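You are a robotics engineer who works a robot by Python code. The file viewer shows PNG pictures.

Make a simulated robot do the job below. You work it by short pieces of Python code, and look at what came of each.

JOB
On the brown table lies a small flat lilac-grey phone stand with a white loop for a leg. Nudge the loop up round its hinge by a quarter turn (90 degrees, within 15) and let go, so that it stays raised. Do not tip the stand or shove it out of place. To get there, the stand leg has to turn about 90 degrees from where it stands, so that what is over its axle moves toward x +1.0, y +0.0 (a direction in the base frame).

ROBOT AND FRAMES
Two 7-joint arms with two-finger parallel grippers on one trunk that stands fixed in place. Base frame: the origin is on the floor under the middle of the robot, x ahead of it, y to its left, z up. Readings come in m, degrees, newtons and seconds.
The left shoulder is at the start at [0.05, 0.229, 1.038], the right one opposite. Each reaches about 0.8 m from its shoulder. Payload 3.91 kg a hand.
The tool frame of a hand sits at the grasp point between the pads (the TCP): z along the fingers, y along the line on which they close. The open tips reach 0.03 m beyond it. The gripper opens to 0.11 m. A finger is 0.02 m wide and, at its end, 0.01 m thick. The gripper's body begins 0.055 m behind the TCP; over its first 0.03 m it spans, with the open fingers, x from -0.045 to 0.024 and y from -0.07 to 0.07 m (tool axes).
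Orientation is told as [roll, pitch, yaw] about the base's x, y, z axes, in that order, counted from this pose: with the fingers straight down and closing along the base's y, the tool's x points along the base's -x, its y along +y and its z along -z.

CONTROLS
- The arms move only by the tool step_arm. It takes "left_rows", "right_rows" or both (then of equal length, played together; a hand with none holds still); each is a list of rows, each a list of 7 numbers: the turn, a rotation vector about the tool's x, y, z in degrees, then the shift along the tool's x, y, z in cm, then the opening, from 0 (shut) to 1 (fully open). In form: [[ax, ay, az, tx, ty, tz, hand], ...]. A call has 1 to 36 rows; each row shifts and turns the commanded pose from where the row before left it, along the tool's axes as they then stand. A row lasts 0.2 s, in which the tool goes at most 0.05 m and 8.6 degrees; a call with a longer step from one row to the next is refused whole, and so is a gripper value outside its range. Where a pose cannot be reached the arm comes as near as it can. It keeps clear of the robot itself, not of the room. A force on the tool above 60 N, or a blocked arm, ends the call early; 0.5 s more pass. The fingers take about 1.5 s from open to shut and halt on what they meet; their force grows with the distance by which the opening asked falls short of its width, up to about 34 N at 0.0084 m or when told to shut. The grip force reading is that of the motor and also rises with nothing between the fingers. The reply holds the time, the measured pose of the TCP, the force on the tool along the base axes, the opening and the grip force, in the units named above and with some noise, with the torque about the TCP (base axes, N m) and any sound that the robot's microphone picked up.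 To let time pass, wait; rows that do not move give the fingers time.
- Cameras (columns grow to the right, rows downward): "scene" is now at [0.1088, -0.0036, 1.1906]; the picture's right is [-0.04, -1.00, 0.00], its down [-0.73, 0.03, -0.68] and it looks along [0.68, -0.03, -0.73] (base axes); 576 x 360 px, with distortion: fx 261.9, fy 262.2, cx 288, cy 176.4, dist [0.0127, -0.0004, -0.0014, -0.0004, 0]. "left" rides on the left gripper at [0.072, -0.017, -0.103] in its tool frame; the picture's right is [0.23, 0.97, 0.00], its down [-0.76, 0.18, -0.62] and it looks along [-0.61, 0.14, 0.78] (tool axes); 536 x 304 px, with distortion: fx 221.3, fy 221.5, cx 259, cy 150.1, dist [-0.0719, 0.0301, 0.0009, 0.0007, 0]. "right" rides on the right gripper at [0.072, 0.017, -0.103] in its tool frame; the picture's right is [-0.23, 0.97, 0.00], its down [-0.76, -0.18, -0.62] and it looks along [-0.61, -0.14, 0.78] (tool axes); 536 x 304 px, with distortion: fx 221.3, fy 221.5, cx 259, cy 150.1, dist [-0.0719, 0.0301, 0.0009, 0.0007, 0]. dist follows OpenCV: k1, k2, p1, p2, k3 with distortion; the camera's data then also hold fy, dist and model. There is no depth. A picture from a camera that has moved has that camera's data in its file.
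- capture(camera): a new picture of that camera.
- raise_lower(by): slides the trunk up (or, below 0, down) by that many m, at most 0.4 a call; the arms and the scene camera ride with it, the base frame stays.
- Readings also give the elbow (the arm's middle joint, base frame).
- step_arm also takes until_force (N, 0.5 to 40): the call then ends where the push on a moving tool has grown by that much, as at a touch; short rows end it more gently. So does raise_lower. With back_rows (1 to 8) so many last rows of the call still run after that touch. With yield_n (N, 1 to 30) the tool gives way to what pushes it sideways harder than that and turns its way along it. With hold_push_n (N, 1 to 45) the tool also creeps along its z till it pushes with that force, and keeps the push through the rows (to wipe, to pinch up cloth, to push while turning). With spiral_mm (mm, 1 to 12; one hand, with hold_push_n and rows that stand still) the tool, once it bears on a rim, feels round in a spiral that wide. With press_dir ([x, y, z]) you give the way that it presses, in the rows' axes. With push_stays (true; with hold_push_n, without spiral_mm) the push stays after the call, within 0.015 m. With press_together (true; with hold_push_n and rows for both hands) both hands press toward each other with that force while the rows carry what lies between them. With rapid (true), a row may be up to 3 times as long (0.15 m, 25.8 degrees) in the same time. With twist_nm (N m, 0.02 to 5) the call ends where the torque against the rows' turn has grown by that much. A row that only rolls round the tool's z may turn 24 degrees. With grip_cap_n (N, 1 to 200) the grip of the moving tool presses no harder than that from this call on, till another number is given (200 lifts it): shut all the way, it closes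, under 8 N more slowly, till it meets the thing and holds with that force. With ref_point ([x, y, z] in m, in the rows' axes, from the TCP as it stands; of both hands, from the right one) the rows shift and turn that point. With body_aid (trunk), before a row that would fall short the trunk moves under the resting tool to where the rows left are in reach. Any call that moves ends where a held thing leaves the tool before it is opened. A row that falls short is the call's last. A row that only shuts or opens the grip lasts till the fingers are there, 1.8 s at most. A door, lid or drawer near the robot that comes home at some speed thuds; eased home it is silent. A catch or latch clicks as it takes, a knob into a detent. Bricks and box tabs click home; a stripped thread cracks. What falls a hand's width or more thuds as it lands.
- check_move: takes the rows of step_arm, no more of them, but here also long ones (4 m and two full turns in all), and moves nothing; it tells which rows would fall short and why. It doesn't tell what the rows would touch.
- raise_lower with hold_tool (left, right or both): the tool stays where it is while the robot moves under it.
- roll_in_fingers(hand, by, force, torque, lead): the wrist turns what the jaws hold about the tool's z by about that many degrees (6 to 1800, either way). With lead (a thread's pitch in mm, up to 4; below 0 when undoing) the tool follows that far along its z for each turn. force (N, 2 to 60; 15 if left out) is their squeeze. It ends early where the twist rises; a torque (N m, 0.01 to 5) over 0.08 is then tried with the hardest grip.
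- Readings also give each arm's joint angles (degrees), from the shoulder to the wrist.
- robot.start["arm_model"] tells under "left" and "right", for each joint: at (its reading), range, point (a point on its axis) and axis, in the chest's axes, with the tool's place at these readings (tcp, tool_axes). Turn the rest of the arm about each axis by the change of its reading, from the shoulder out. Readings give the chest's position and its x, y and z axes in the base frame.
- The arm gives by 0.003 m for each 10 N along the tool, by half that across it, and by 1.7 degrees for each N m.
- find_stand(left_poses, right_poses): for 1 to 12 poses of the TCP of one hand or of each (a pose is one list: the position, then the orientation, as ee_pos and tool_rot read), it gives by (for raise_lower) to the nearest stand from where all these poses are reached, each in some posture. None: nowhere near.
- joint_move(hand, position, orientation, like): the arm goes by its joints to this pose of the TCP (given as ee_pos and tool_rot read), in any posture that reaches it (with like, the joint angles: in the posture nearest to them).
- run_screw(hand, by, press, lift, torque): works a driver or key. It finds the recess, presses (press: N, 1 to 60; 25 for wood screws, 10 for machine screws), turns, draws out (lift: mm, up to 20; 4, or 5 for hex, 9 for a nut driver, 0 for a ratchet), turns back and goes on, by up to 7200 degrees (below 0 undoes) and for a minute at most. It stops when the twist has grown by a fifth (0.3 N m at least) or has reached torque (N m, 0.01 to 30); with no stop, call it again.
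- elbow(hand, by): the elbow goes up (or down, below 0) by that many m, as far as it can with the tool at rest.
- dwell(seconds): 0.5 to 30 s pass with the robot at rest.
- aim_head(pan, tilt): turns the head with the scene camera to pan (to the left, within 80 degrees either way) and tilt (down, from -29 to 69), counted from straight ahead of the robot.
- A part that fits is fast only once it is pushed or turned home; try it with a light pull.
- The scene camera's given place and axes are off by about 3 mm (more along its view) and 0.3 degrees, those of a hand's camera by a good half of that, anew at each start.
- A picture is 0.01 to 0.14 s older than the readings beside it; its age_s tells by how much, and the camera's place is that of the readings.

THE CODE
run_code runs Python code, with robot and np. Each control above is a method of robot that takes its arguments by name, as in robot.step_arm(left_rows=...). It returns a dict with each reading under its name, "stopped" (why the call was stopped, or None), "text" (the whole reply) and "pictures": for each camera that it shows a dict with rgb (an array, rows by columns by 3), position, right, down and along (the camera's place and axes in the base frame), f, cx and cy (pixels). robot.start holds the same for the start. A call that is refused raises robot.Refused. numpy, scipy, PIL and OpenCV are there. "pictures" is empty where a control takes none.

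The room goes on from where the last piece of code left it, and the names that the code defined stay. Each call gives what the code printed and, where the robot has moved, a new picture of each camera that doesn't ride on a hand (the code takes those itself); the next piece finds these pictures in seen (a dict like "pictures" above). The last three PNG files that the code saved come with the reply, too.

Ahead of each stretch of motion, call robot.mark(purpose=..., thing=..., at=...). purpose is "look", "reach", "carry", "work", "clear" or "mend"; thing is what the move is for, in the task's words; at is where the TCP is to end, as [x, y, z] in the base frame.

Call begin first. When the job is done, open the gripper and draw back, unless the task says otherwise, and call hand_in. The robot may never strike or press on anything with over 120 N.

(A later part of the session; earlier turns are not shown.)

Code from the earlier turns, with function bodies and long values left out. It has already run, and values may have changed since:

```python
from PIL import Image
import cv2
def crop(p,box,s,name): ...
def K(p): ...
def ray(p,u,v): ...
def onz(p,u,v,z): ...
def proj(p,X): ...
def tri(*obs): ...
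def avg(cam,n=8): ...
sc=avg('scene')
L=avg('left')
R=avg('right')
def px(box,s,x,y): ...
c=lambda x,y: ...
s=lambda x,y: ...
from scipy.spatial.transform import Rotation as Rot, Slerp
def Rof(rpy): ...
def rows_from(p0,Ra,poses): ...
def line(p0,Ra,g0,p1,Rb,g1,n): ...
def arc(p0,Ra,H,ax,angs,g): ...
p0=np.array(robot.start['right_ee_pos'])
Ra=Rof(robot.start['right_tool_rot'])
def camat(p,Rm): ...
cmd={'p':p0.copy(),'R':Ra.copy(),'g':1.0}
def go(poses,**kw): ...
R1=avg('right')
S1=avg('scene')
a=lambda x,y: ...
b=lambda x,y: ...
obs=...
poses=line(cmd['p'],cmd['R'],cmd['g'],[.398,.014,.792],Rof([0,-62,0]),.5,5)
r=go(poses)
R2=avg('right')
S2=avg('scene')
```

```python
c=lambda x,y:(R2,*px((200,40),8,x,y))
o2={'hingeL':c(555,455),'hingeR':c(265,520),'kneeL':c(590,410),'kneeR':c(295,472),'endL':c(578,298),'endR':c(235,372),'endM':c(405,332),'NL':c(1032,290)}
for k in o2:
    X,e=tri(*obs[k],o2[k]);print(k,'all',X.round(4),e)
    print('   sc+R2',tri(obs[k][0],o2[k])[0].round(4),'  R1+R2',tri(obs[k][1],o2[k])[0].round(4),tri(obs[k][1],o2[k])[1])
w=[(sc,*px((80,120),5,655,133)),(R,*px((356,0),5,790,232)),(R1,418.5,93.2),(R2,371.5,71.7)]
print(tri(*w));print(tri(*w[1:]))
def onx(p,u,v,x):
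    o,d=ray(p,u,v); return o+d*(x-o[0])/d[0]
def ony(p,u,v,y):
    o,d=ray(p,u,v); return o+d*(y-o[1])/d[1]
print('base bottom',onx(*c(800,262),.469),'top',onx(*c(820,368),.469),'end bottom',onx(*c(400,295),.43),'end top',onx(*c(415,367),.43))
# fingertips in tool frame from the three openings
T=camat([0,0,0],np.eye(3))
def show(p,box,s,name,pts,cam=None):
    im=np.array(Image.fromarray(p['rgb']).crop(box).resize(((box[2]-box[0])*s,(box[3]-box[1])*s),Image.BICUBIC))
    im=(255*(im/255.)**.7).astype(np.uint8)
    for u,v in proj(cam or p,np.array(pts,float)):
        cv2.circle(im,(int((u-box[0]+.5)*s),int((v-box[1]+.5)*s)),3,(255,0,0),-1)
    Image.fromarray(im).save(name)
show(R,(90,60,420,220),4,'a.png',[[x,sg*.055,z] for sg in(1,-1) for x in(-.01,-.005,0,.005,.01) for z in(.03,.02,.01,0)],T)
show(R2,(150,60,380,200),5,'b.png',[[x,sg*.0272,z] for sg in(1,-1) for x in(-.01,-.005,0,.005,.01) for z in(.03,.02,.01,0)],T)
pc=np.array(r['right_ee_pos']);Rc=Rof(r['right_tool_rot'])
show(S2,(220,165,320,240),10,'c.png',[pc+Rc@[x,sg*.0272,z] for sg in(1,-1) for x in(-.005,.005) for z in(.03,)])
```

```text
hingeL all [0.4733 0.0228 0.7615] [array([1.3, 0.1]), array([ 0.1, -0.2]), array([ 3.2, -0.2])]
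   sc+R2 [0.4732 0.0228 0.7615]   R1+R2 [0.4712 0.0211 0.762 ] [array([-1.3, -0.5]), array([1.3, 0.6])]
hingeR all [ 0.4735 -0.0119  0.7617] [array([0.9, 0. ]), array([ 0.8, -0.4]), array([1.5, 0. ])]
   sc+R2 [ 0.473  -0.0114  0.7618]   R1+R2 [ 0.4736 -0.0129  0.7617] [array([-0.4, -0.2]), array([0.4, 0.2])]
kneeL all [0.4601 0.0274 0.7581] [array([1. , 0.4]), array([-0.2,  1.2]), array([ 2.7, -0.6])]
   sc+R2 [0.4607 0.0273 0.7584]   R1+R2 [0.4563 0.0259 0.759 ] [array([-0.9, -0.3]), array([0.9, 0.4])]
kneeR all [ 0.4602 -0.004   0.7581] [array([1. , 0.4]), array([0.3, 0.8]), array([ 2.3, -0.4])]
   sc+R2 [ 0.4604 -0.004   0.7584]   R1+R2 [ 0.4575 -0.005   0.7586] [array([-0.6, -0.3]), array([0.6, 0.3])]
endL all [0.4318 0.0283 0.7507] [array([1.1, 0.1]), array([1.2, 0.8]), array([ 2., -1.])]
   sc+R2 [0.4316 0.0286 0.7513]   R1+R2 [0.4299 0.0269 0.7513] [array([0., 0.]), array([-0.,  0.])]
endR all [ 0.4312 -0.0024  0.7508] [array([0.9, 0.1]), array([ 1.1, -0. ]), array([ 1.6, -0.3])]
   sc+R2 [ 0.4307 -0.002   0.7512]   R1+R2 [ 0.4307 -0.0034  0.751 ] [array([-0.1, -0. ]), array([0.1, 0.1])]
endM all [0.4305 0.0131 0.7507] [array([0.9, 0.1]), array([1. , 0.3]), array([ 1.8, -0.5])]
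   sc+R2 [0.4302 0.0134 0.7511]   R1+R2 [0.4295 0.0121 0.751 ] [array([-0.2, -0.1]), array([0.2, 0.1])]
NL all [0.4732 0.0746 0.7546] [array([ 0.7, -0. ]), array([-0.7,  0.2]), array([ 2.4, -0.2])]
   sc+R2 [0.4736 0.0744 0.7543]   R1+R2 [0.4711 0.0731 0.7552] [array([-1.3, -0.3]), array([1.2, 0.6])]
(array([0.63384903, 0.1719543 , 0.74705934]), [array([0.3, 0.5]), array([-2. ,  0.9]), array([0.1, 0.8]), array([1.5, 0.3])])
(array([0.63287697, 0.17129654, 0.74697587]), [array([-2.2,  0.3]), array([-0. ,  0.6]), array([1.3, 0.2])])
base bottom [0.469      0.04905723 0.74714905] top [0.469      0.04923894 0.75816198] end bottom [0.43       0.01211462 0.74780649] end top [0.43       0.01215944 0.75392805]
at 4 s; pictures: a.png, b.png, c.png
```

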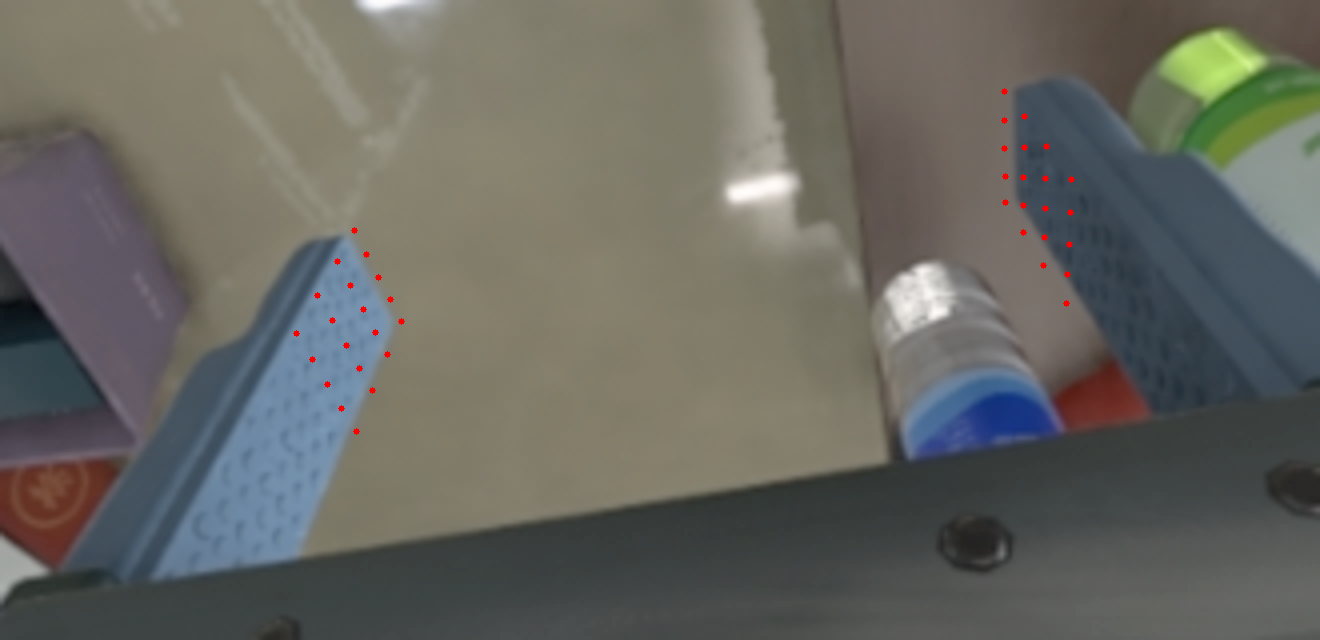

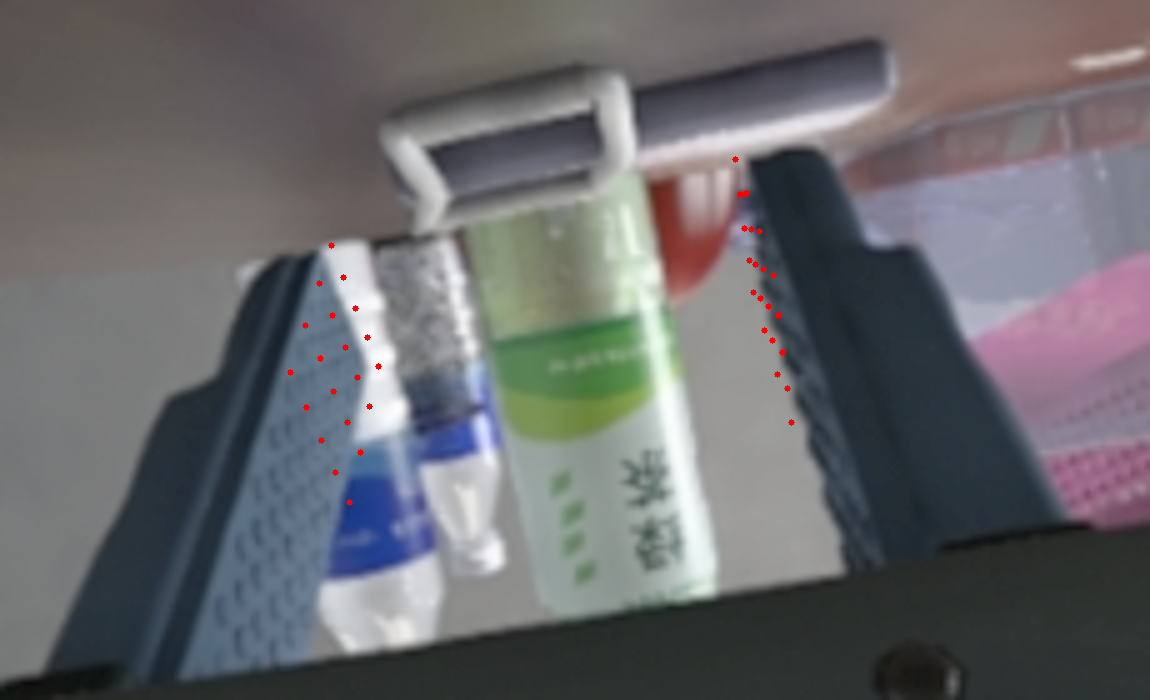

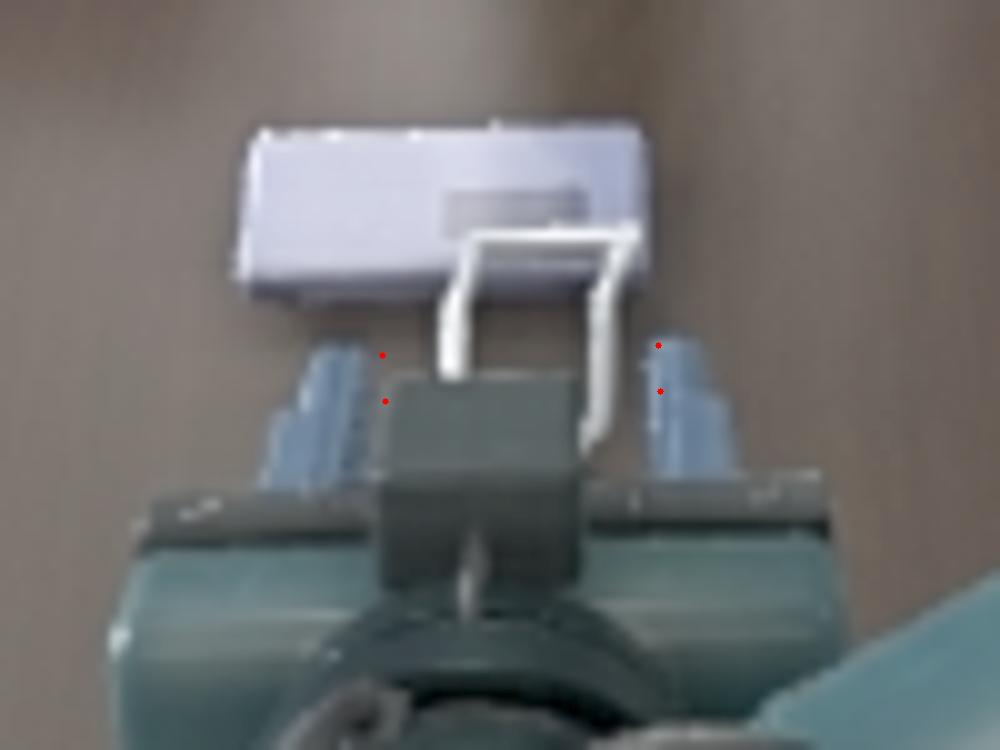

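```python
pG=np.array([.4275,.0124,.773]);RG=Rof([0,-62,-1])
robot.mark(purpose='reach',thing='white loop of the phone stand',at=pG.tolist())
r=go(line(cmd['p'],cmd['R'],.5,pG,RG,.44,4),until_force=4)
R3=avg('right');S3=avg('scene')
def up(p,box,s,name,g=.75):
    im=Image.fromarray(p['rgb']).crop(box); im=im.resize((im.width*s,im.height*s),Image.BICUBIC)
    Image.fromarray((255*(np.array(im)/255.)**g).astype(np.uint8)).save(name)
up(R3,(180,55,350,155),7,'a.png')
up(S3,(220,160,320,235),10,'b.png')
```

```text
stopped in row 4 (right hand): the force on the tool changed by as much as was asked; the commanded pose now lies on the row's line, as far along as the tool got {'time': 6.1, 'right_ee_pos': [0.4273, 0.0111, 0.7725], 'right_tool_rot': [-0.5, -61.7, -0.4], 'right_wrist_force': [-0.5, 0.0, 0.6], 'right_ft_torque': [-0.02, -0.01, -0.03], 'right_finger_gap': 0.0486, 'right_gripper_force': 0.0, 'right_joint angles': [74.0, 9.3, -111.6, 113.9, 8.5, -101.5, 113.3], 'right_elbow': [0.346, -0.2629, 0.9471], "right joints allow a turn about the tool's z of": [120.0, -330.0], 'chest position': [-0.0005, 0.0, 1.0377]}
at 6 s; pictures: scene, a.png, b.png
```

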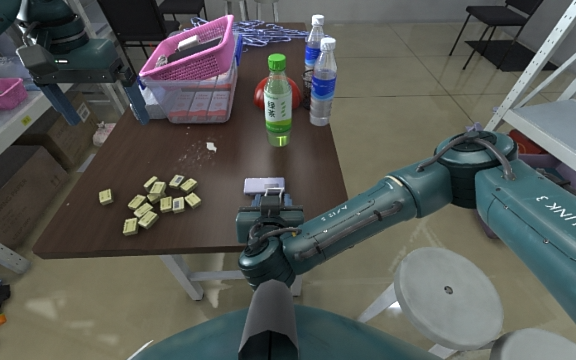

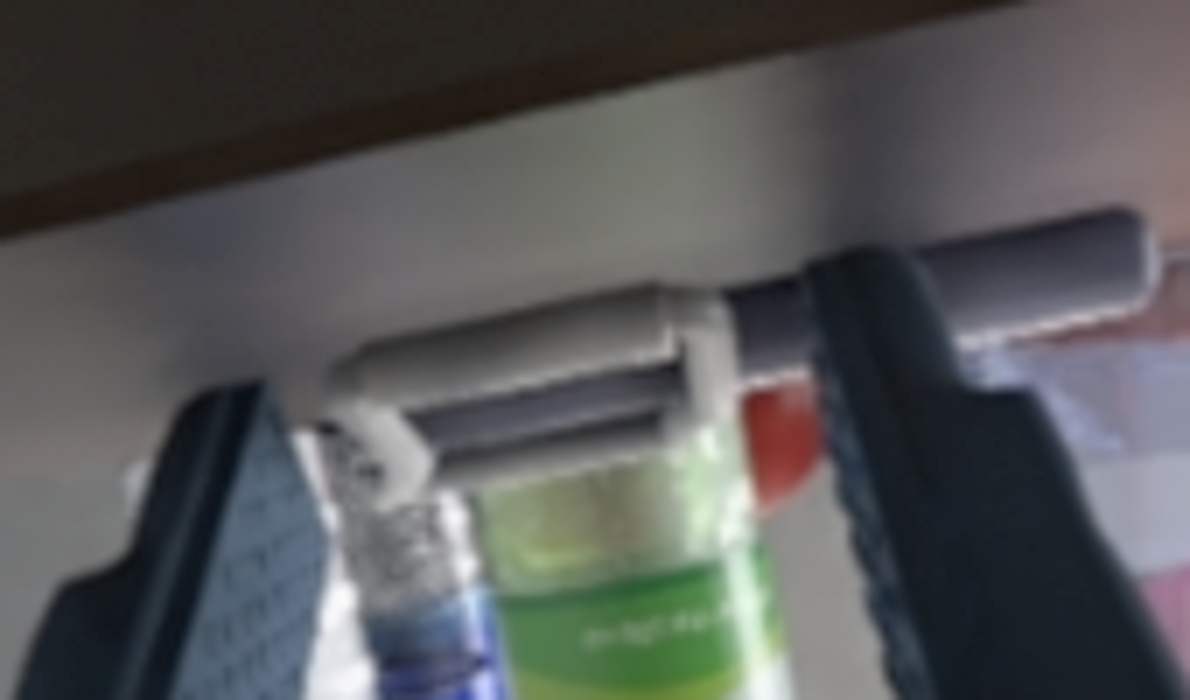

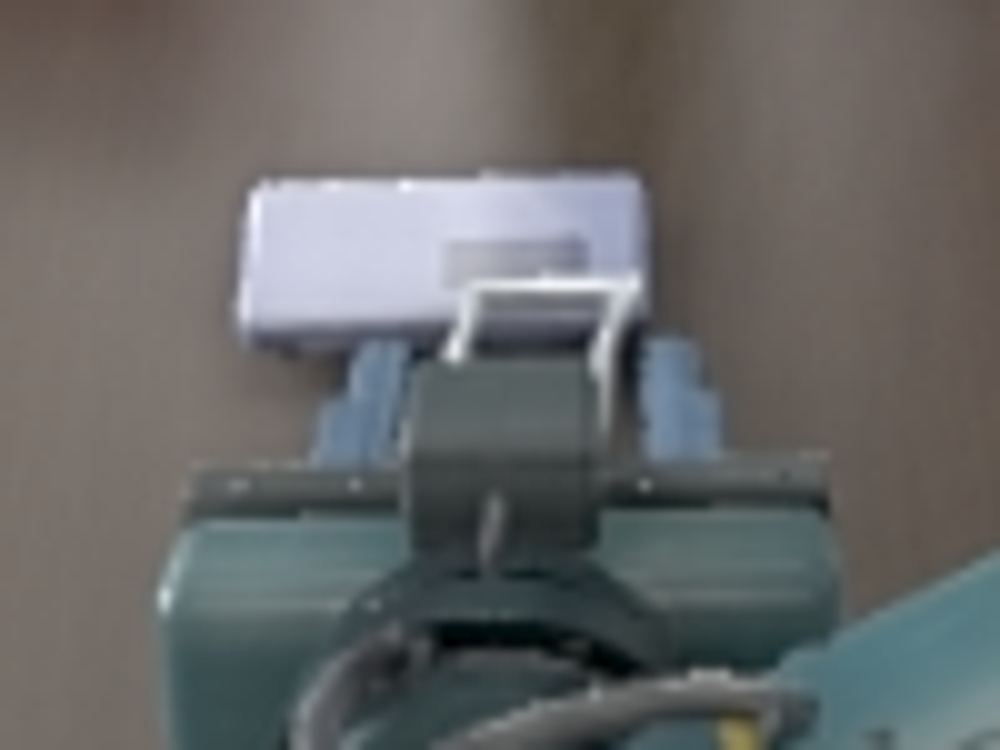

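```python
print(r['text'])
print({k:v for k,v in R3.items() if k!='rgb'})
d=lambda x,y:(R3,*px((180,55),7,x,y))
print('hinge bar',onx(*d(550,447),.473),'end',onx(*d(520,345),.4305),'end bottom',onx(*d(510,310),.4305),'base bottom',onx(*d(1020,225),.470))
print('tipL low',onx(*d(810,265),.448),'tipR low',onx(*d(262,382),.448))
pc=np.array(r['right_ee_pos']);Rc=Rof(r['right_tool_rot'])
pts=[pc+Rc@[x,sg*.0243,z] for sg in(1,-1) for x in(-.01,) for z in(.03,.027)]+[[.473,.023,.7615],[.4725,-.011,.7615]]
show(S3,(220,160,320,235),10,'a.png',pts)
Hh=np.array([[.473,y,.7615] for y in np.linspace(-.012,.023,6)])
show(R1,(280,0,420,115),8,'b.png',Hh)
```

```text
time: 6.1
left_ee_pos: [0.5165, 0.2962, 0.9419]
left_tool_rot: [0.0, 0.0, 0.1]
left_wrist_force: [-0.7, 0.5, 0.1]
left_ft_torque: [0.0, 0.02, 0.0]
left_finger_gap: 0.1099
left_gripper_force: 0.0
left_joint angles: [79.6, 44.6, -56.3, 84.0, 79.0, -115.2, 34.8]
left_elbow: [0.2808, 0.4337, 1.0064]
right_ee_pos: [0.4273, 0.0111, 0.7725]
right_tool_rot: [-0.5, -61.7, -0.4]
right_wrist_force: [-0.5, 0.0, 0.6]
right_ft_torque: [-0.02, -0.01, -0.03]
right_finger_gap: 0.0486
right_gripper_force: 0.0
right_joint angles: [74.0, 9.3, -111.6, 113.9, 8.5, -101.5, 113.3]
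right_elbow: [0.346, -0.2629, 0.9471]
right joints allow a turn about the tool's z of: [120.0, -330.0]
trunk travel left (down, up): [-0.258, 0.245]
chest position: [-0.0005, 0.0, 1.0377]
chest axes: [[1.0, 0.0, 0.0001], [0.0, 1.0, 0.0], [-0.0001, 0.0, 1.0]]
head pan, tilt: [-2.6, 47.1]
stopped in row 4 (right hand): the force on the tool changed by as much as was asked; the commanded pose now lies on the row's line, as far along as the tool got
{'position': array([0.3015, 0.0309, 0.7568]), 'right': array([0.1211, 0.9734, 0.1941]), 'down': array([-0.1912, -0.169 ,  0.9669]), 'along': array([ 0.9741, -0.1542,  0.1656]), 'f': 221.3, 'cx': 259.0, 'cy': 150.1, 'fy': 221.5, 'dist': array([-0.0719,  0.0301,  0.0009,  0.0007,  0.    ]), 'model': 'radial', 'age_s': 0.099}
hinge bar [0.473      0.00797987 0.76131164] end [0.4305     0.01284894 0.75149998] end bottom [0.4305     0.012598   0.74855081] base bottom [0.47       0.06087842 0.74799014]
tipL low [0.448      0.03802186 0.74895169] tipR low [ 0.448      -0.01492427  0.7491817 ]
at 6 s; pictures: a.png, b.png
```

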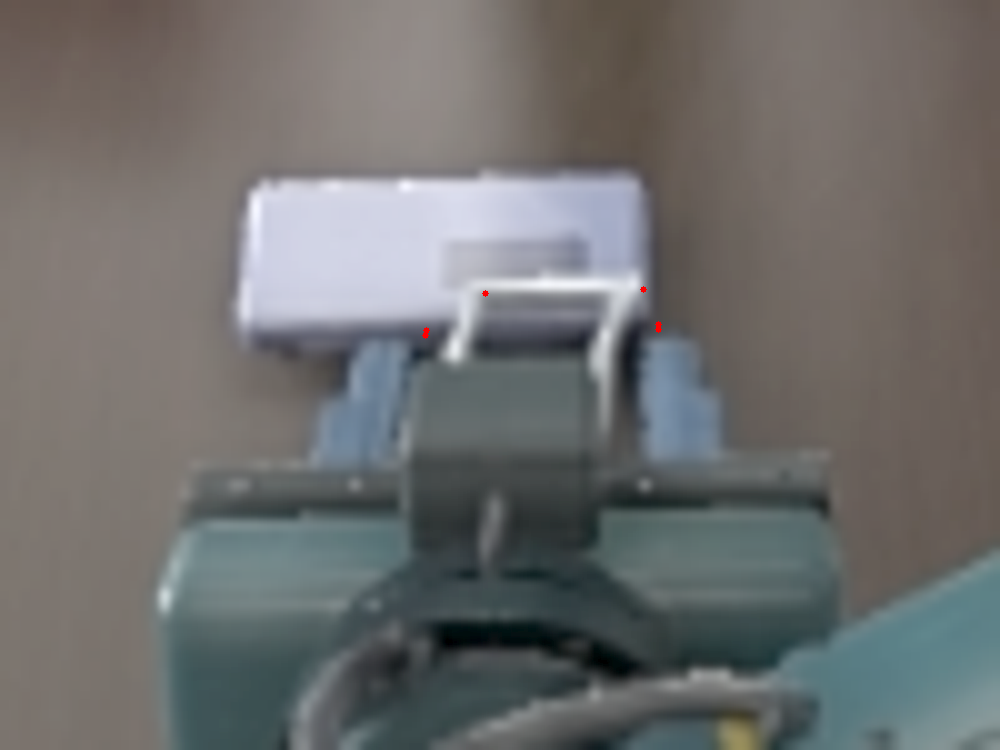

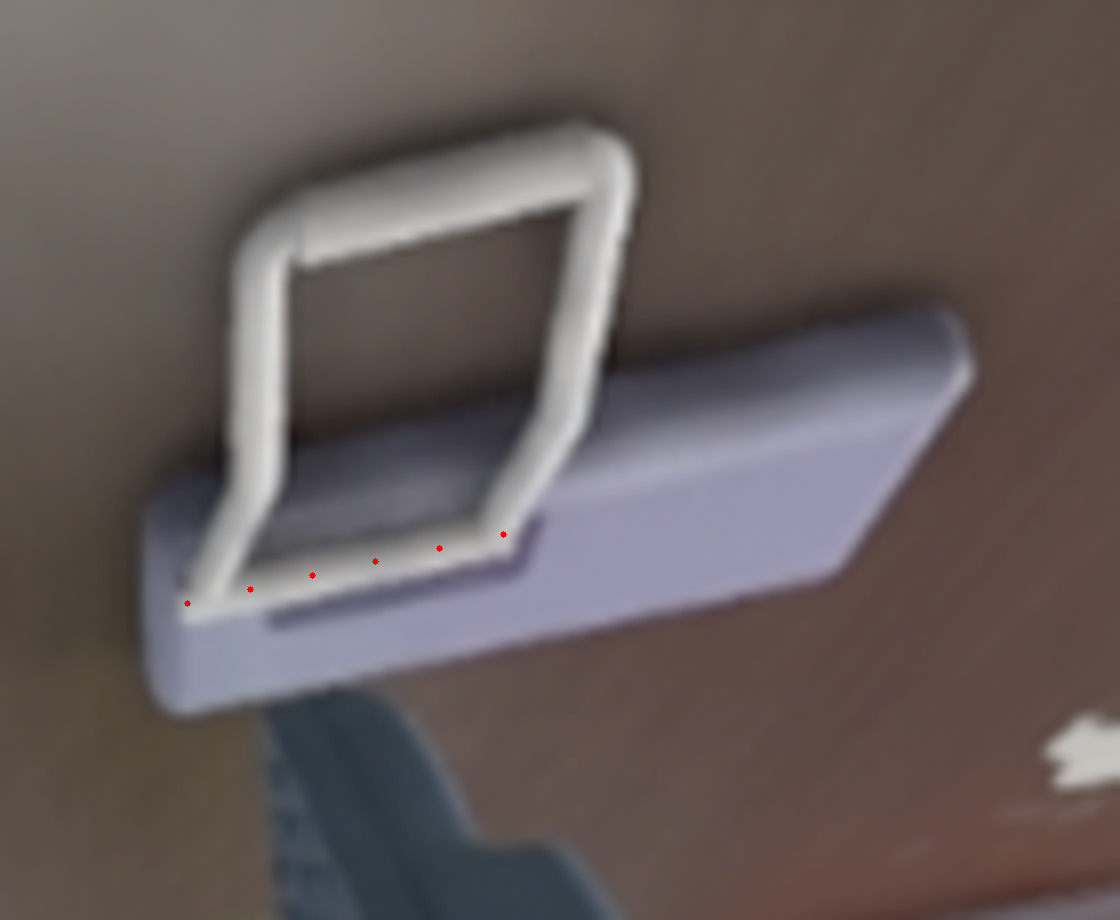

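```python
cmd['p']=pc.copy();cmd['R']=Rc.copy()
r=go([(pc,Rc,0.0)],grip_cap_n=5)
R4=avg('right');S4=avg('scene')
up(R4,(180,55,350,155),7,'a.png')
up(S4,(220,160,320,235),10,'b.png')
H=np.array([.4735,.012,.7613]);AX=np.array([.017,1,0]);AX/=np.linalg.norm(AX)
print(robot.check_move(right_rows=rows_from(pc,Rc,arc(pc,Rc,H,AX,np.arange(5,91,5),0)))['text'])
```

```text
None {'time': 8.0, 'right_ee_pos': [0.4272, 0.0113, 0.7725], 'right_tool_rot': [-0.6, -61.7, -0.4], 'right_wrist_force': [0.0, -0.7, 0.3], 'right_mean force': [0.06, 0.02, 0.04], 'right_ft_torque': [0.0, 0.01, 0.02], 'right_finger_gap': 0.0342, 'right_gripper_force': 3.5, 'right_joint angles': [74.0, 9.3, -111.6, 113.9, 8.5, -101.5, 113.3], 'right_elbow': [0.346, -0.2629, 0.9471], "right joints allow a turn about the tool's z of": [120.0, -330.0], 'chest position': [-0.0005, 0.0, 1.0377]}
every row is in reach
at 8 s; pictures: scene, a.png, b.png
```

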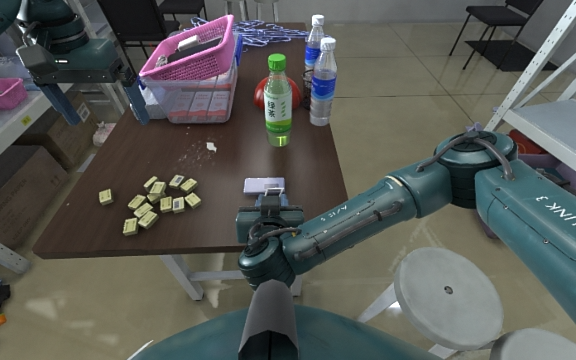

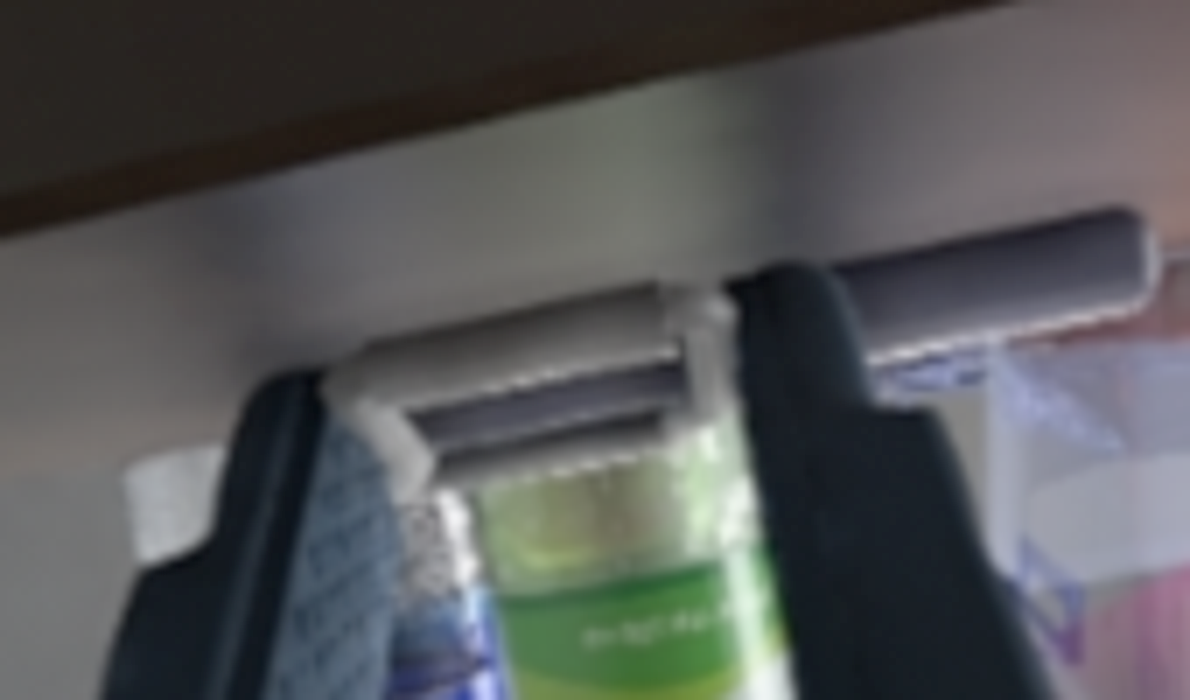

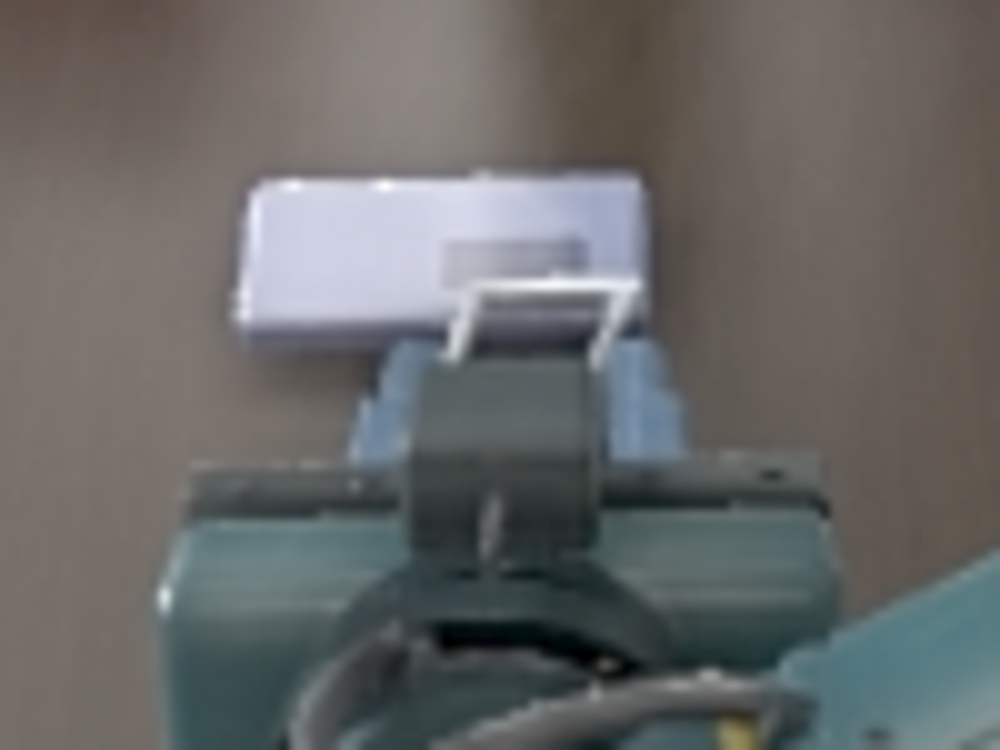

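```python
pg,Rg=pc.copy(),Rc.copy()
end=arc(pg,Rg,H,AX,[87],0)[0]
robot.mark(purpose='work',thing='white loop of the phone stand',at=end[0].round(4).tolist())
r=go(arc(pg,Rg,H,AX,[2,5,9,13,17,21,25,29,33,37,41,45],0),until_force=10)
R5=avg('right');S5=avg('scene')
up(R5,(180,55,350,155),7,'a.png')
up(S5,(200,110,360,235),6,'b.png')
```

```text
None {'time': 10.8, 'right_ee_pos': [0.446, 0.0116, 0.8043], 'right_tool_rot': [0.0, -16.9, -0.6], 'right_wrist_force': [1.0, -0.2, -1.2], 'right_ft_torque': [-0.01, 0.01, -0.01], 'right_finger_gap': 0.0342, 'right_gripper_force': 4.3, 'right_joint angles': [77.1, 13.9, -85.6, 100.3, 60.9, -92.3, 85.4], 'right_elbow': [0.3454, -0.286, 0.9728], "right joints allow a turn about the tool's z of": [110.0, -260.0], 'chest position': [-0.0005, 0.0, 1.0379]}
at 11 s; pictures: scene, a.png, b.png
```

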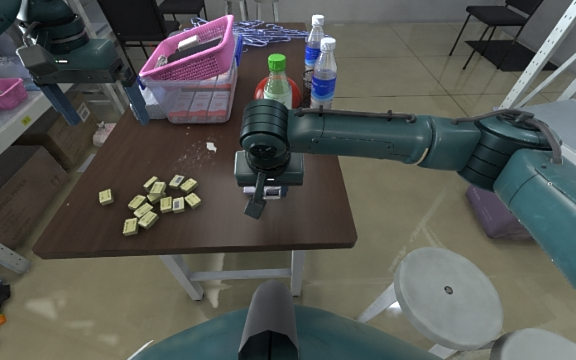

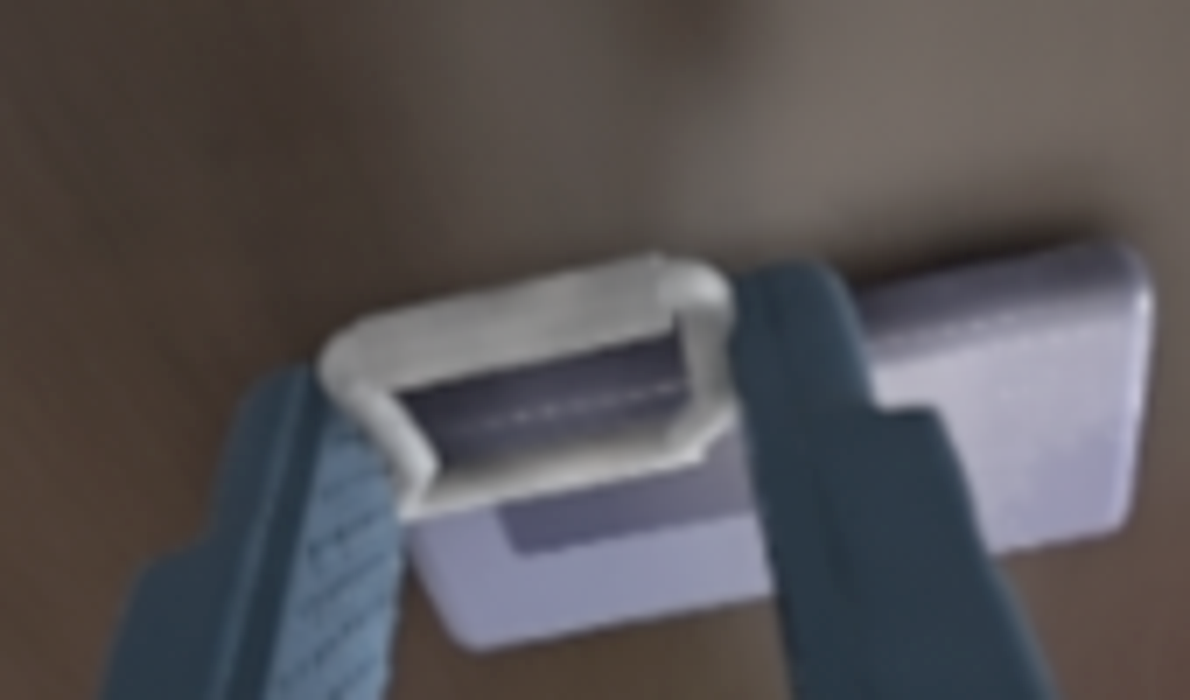

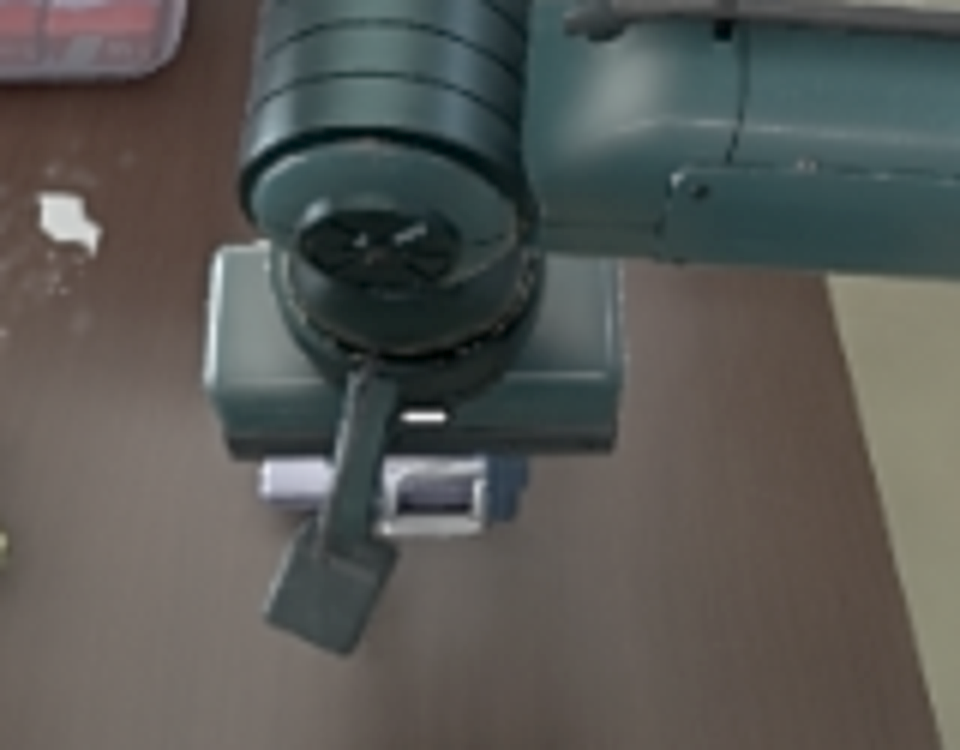

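```python
e=lambda x,y:(R5,*px((180,55),7,x,y))
print('FR',onz(*e(465,652),.758),'FL',onz(*e(1125,528),.758))
print('orig FR',onz(*b(175,715),.758),'FL',onz(*b(838,572),.758), onz(*a(885,170),.758),onz(*a(195,185),.758))
print('hinge',onz(*e(560,462),.7613))
def ang(p,u,v,Hh,Lr=.0437):
    best=None
    for an in np.arange(-30,130,.1):
        X=Hh+[-Lr*np.cos(np.radians(an)),0,Lr*np.sin(np.radians(an))]; X[1]=.0128
        er=np.linalg.norm(proj(p,X)[0]-[u,v])
        if best is None or er<best[1]: best=(round(an,1),er)
    return best
print('angle now',ang(*e(520,325),onz(*e(560,462),.7613)),'start',ang(*d(520,345),np.array([.473,.012,.7613])))
AM=robot.start['arm_model']['right']
def fk(q,chest=np.array([0,0,1.038])):
    Rm=np.eye(3);t=np.zeros(3);pts=[];axs=[]
    for i in range(7):
        p=np.array(AM['point'][i]);ax=np.array(AM['axis'][i])
        pts.append(Rm@p+t+chest);axs.append(Rm@ax)
        Q=Rot.from_rotvec(ax*(q[i]-AM['at'][i]),degrees=True).as_matrix()
        t=Rm@(p-Q@p)+t;Rm=Rm@Q
    return pts,axs,Rm@AM['tcp']+t+chest
pts,axs,tcp=fk([80.2,26.1,-93.9,128.2,38.6,-97.2,100.6]);print(pts[5],axs[5],tcp)
u=axs[4]
show(S1,(230,130,390,280),6,'a.png',[pts[5]+axs[5]*s for s in np.arange(-.06,.061,.01)]+[pts[5]+u*s for s in np.arange(-.04,.041,.01)])
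# block on the gripper's back
def totool(p,pc_,Rc_):
    c_=dict(p);c_['position']=Rc_.T@(p['position']-pc_)
    for k in('right','down','along'):c_[k]=Rc_.T@p[k]
    return c_
T2=totool(S2,np.array([0.3992,0.0146,0.7912]),Rof([-.4,-61.9,.2]))
for xy in[(480,372),(480,483),(480,590)]:
    o,dd=ray(T2,*px((220,165),10,*xy))
    print(xy,[(o+dd*(x-o[0])/dd[0]).round(3).tolist() for x in(-.045,-.06)])
L5=avg('left');up(L5,(0,0,536,304),2,'b.png')
print(tri((sc,277,57),(R,502,174)), tri((sc,279,141),(R,395,90),(R1,303,122)))
```

```text
FR [ 0.51115106 -0.01391346  0.758     ] FL [0.51147756 0.07285993 0.758     ]
orig FR [ 0.50832502 -0.01249241  0.758     ] FL [0.50720338 0.07218406 0.758     ] [ 0.50924655 -0.01185571  0.758     ] [0.51052658 0.07411691 0.758     ]
hinge [0.474898   0.00744104 0.7613    ]
angle now (np.float64(27.0), np.float64(1.769663339501921)) start (np.float64(-12.9), np.float64(0.11873830424064827))
[ 0.2869328  -0.0505134   0.97860254] [0.7520016  0.177637   0.63481016] [ 0.4094666  -0.05022856  0.83339446]
(480, 372) [[-0.045, 0.002, -0.068], [-0.06, 0.0, -0.101]]
(480, 483) [[-0.045, 0.001, -0.106], [-0.06, -0.001, -0.136]]
(480, 590) [[-0.045, -0.0, -0.137], [-0.06, -0.002, -0.164]]
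(array([ 0.64909098, -0.00546578,  0.96505957]), [array([-0. , -0.2]), array([-0.3, -0.3])]) (array([ 0.65952962, -0.00227055,  0.74799132]), [array([-0.8, -2.7]), array([-5.1, -3. ]), array([ 2.6, -0.4])])
at 11 s; pictures: a.png, b.png
```

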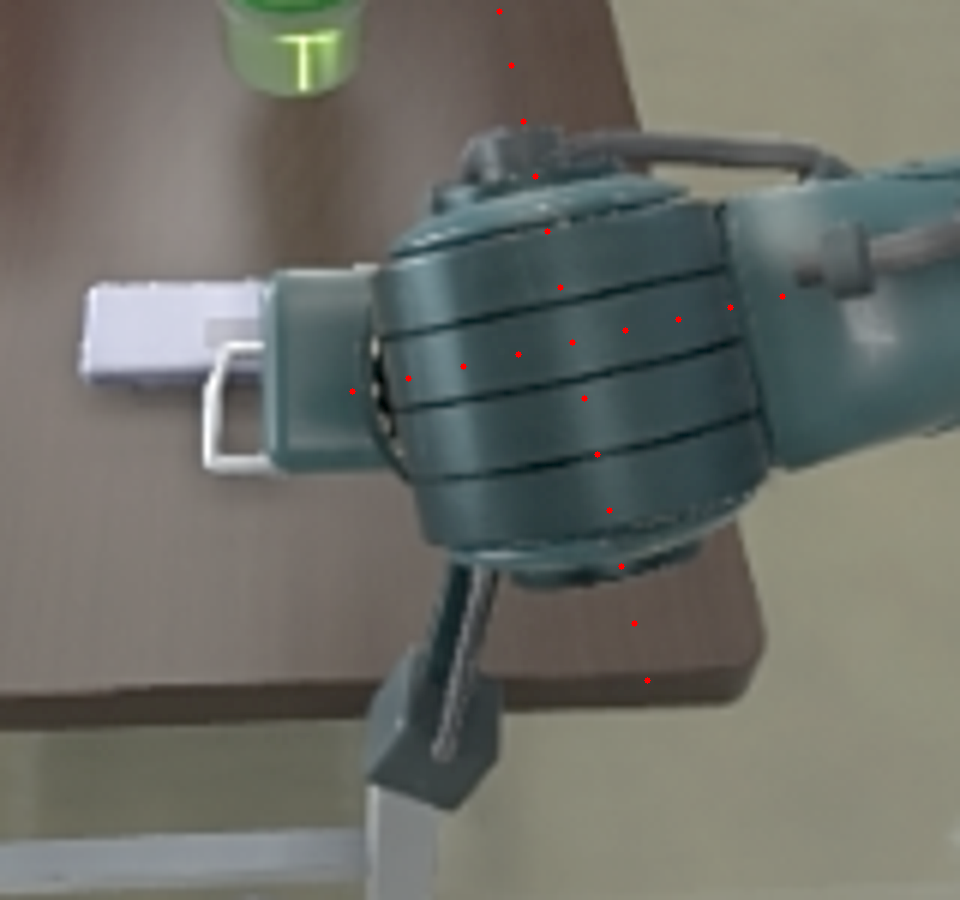

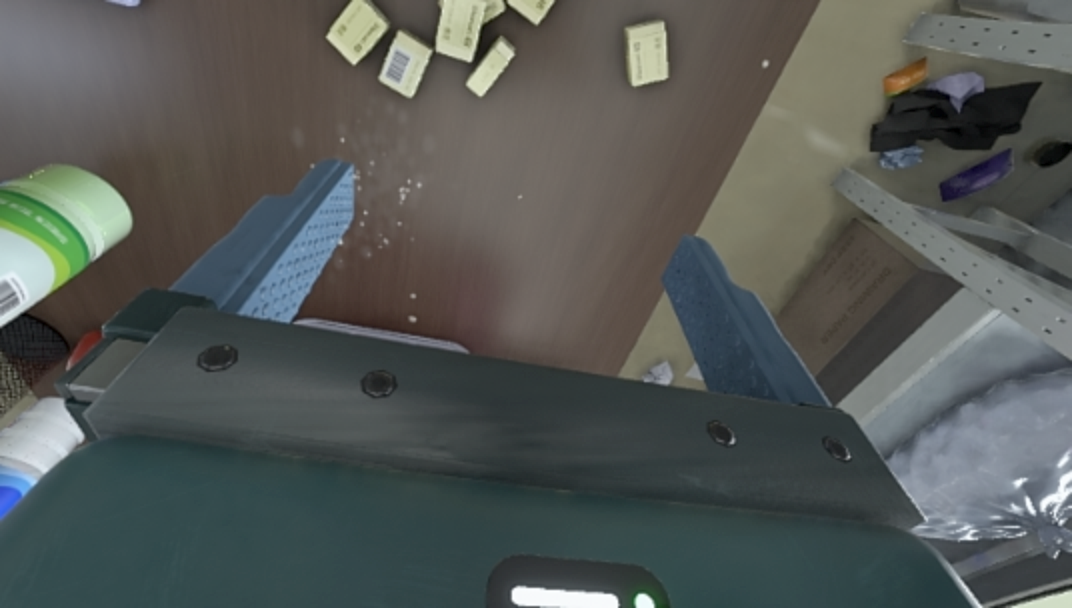

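```python
pc=np.array(r['right_ee_pos']);Rc=Rof(r['right_tool_rot'])
print(cmd['p'],pc)
H2=np.array([.4745,.012,.7613])+(cmd['p']-pc)
poses=arc(cmd['p'],cmd['R'],H2,AX,[3,7,11,15,19,23,27,31,35,38,41,43,44],0)
print('wrist end',poses[-1][0]-.19*poses[-1][1][:,2])
print(robot.check_move(right_rows=rows_from(cmd['p'],cmd['R'],poses))['text'])
robot.mark(purpose='work',thing='white loop of the phone stand',at=poses[-1][0].round(4).tolist())
r=go(poses,until_force=10,grip_cap_n=11)
R6=avg('right');S6=avg('scene')
up(R6,(180,55,370,175),6,'a.png')
up(S6,(220,140,320,215),10,'b.png')
up(S6,(220,40,340,160),7,'c.png')
```

```text
[0.44874173 0.01073549 0.80187239] [0.446  0.0116 0.8043]
wrist end [0.57372938 0.00859299 0.97843324]
every row is in reach
None {'time': 13.9, 'right_ee_pos': [0.486, 0.01, 0.8114], 'right_tool_rot': [0.2, 27.1, -0.8], 'right_wrist_force': [0.7, -0.4, 1.1], 'right_ft_torque': [-0.07, 0.02, 0.0], 'right_finger_gap': 0.0337, 'right_gripper_force': 9.1, 'right_joint angles': [77.9, -2.2, -76.3, 46.7, 92.7, -109.2, 52.0], 'right_elbow': [0.3545, -0.1958, 0.9751], "right joints allow a turn about the tool's z of": [120.0, -220.0], 'chest position': [-0.0007, 0.0, 1.0373]}
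at 14 s; pictures: scene, a.png, b.png, c.png
```

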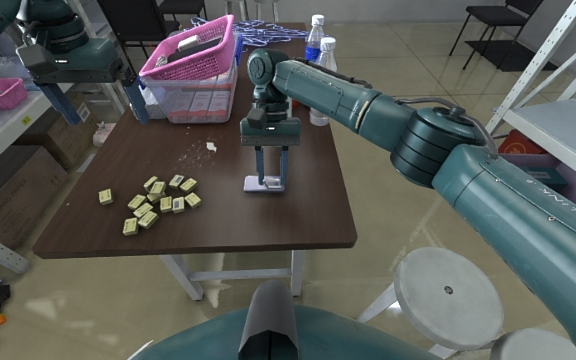

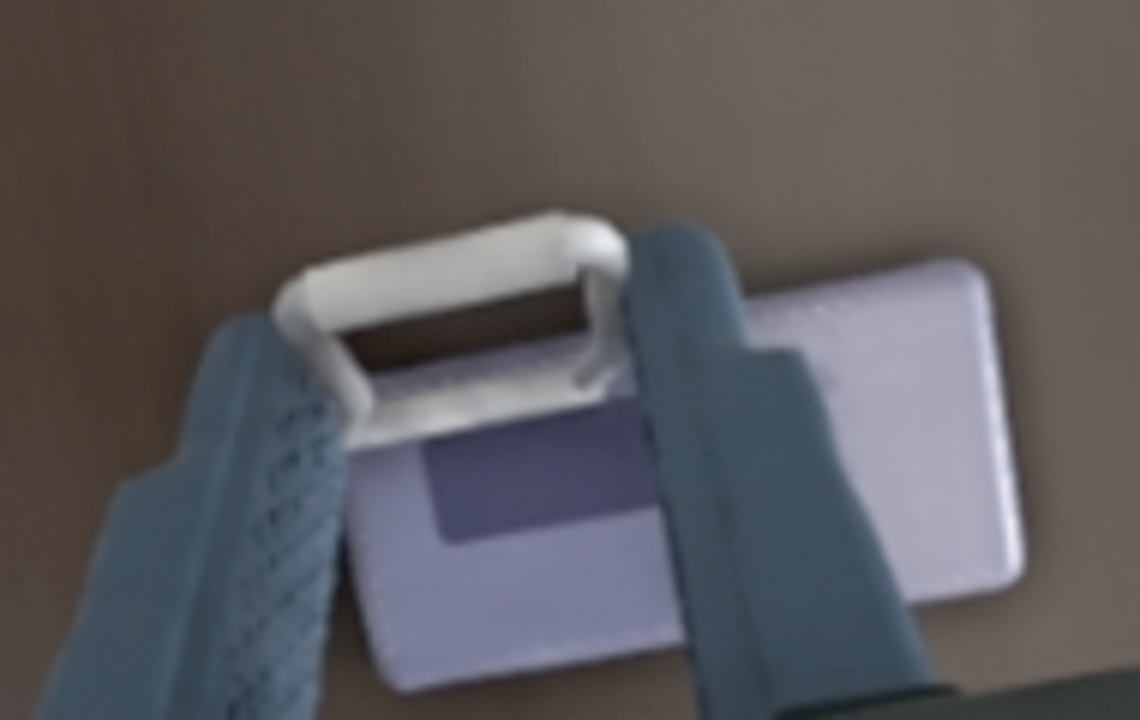

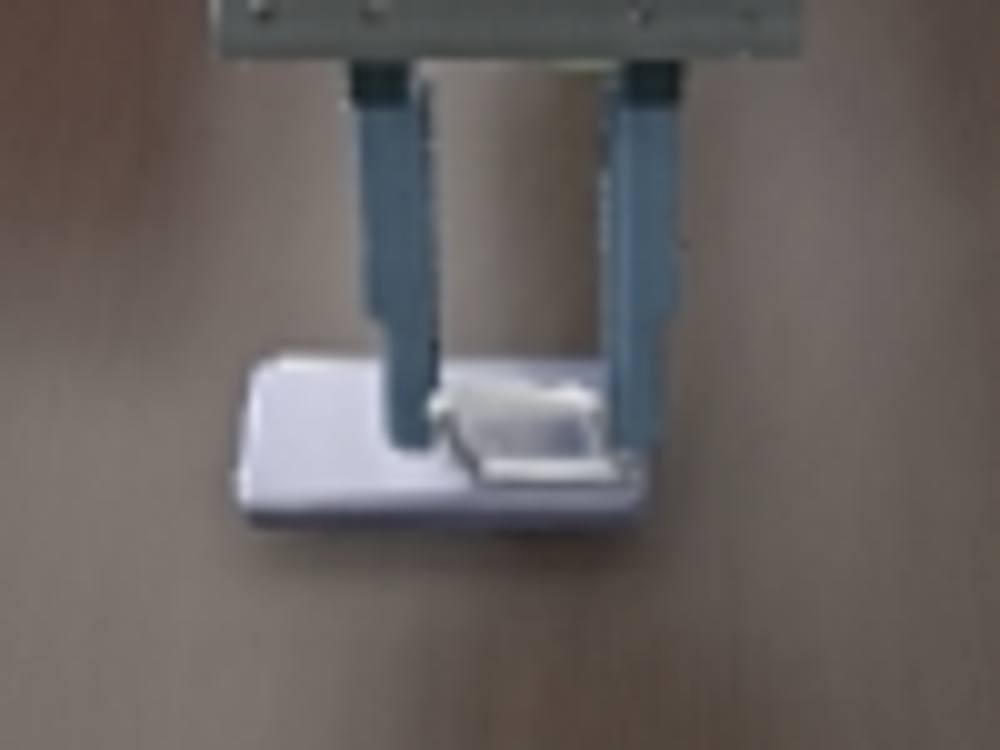

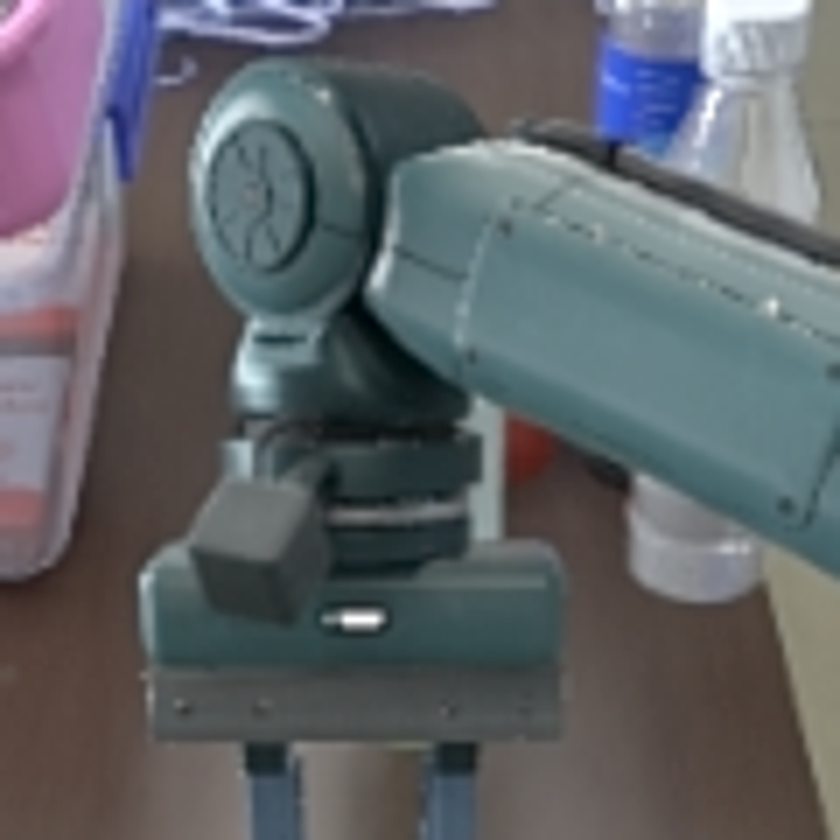

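```python
f=lambda x,y:(R6,*px((180,55),6,x,y)); g=lambda x,y:(S6,*px((220,140),10,x,y))
for k,o in {'hingeL':[f(590,385),g(478,467)],'hinge mid':[f(470,412),g(557,467)],'end':[f(445,272),g(520,398)],'FL':[f(1018,578),g(258,360)],'NL':[f(980,268),g(238,503)]}.items():
    X,er=tri(*o);print(k,X.round(4),er)
print('R6 only, z .758: FL',onz(*f(1018,578),.758),'FR',onz(*f(392,688),.758),'NL',onz(*f(980,268),.758))
print('hinge',onz(*f(470,412),.7613),onz(*g(557,467),.7613),'orig sc',onz(S4,*px((220,160),10,555,287),.7613))
print({k:v for k,v in R6.items() if k!='rgb'},S6['position'],S4['position'],sc['position'])
L6=avg('left')
def side(ps,box,s,name):
    ims=[np.array(Image.fromarray(p['rgb']).crop(box).resize(((box[2]-box[0])*s,(box[3]-box[1])*s),Image.BICUBIC)) for p in ps]
    Image.fromarray((255*(np.hstack(ims)/255.)**.75).astype(np.uint8)).save(name)
side([sc,S6],(236,168,294,214),12,'a.png')
side([L,L5,L6],(45,0,85,16),12,'b.png')
```

```text
hingeL [0.4769 0.0234 0.7653] [array([ 1.1, -0.4]), array([ 0.4, -0.1])]
hinge mid [0.4771 0.007  0.7641] [array([ 0.4, -0.2]), array([ 0.2, -0.1])]
end [0.4607 0.0129 0.8045] [array([ 0.9, -0.4]), array([ 0.3, -0.1])]
FL [0.5134 0.0728 0.7615] [array([ 1.6, -0. ]), array([0.5, 0.1])]
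NL [0.4734 0.0746 0.7596] [array([ 1.7, -0.2]), array([0.6, 0.1])]
R6 only, z .758: FL [0.51417558 0.07248873 0.758     ] FR [ 0.5128094  -0.01336925  0.758     ] NL [0.4733204  0.07369521 0.758     ]
hinge [0.47732955 0.00633793 0.7613    ] [0.47944556 0.00742045 0.7613    ] orig sc [0.47414416 0.00792004 0.7613    ]
{'position': array([0.4661, 0.0277, 0.9345]), 'right': array([ 0.2197,  0.9703, -0.1004]), 'down': array([ 0.9584, -0.1954,  0.2079]), 'along': array([ 0.1821, -0.142 , -0.9729]), 'f': 221.3, 'cx': 259.0, 'cy': 150.1, 'fy': 221.5, 'dist': array([-0.0719,  0.0301,  0.0009,  0.0007,  0.    ]), 'model': 'radial', 'age_s': 0.091} [ 0.1085 -0.0036  1.1904] [ 0.1088 -0.0036  1.1907] [ 0.1088 -0.0036  1.1906]
at 14 s; pictures: a.png, b.png
```

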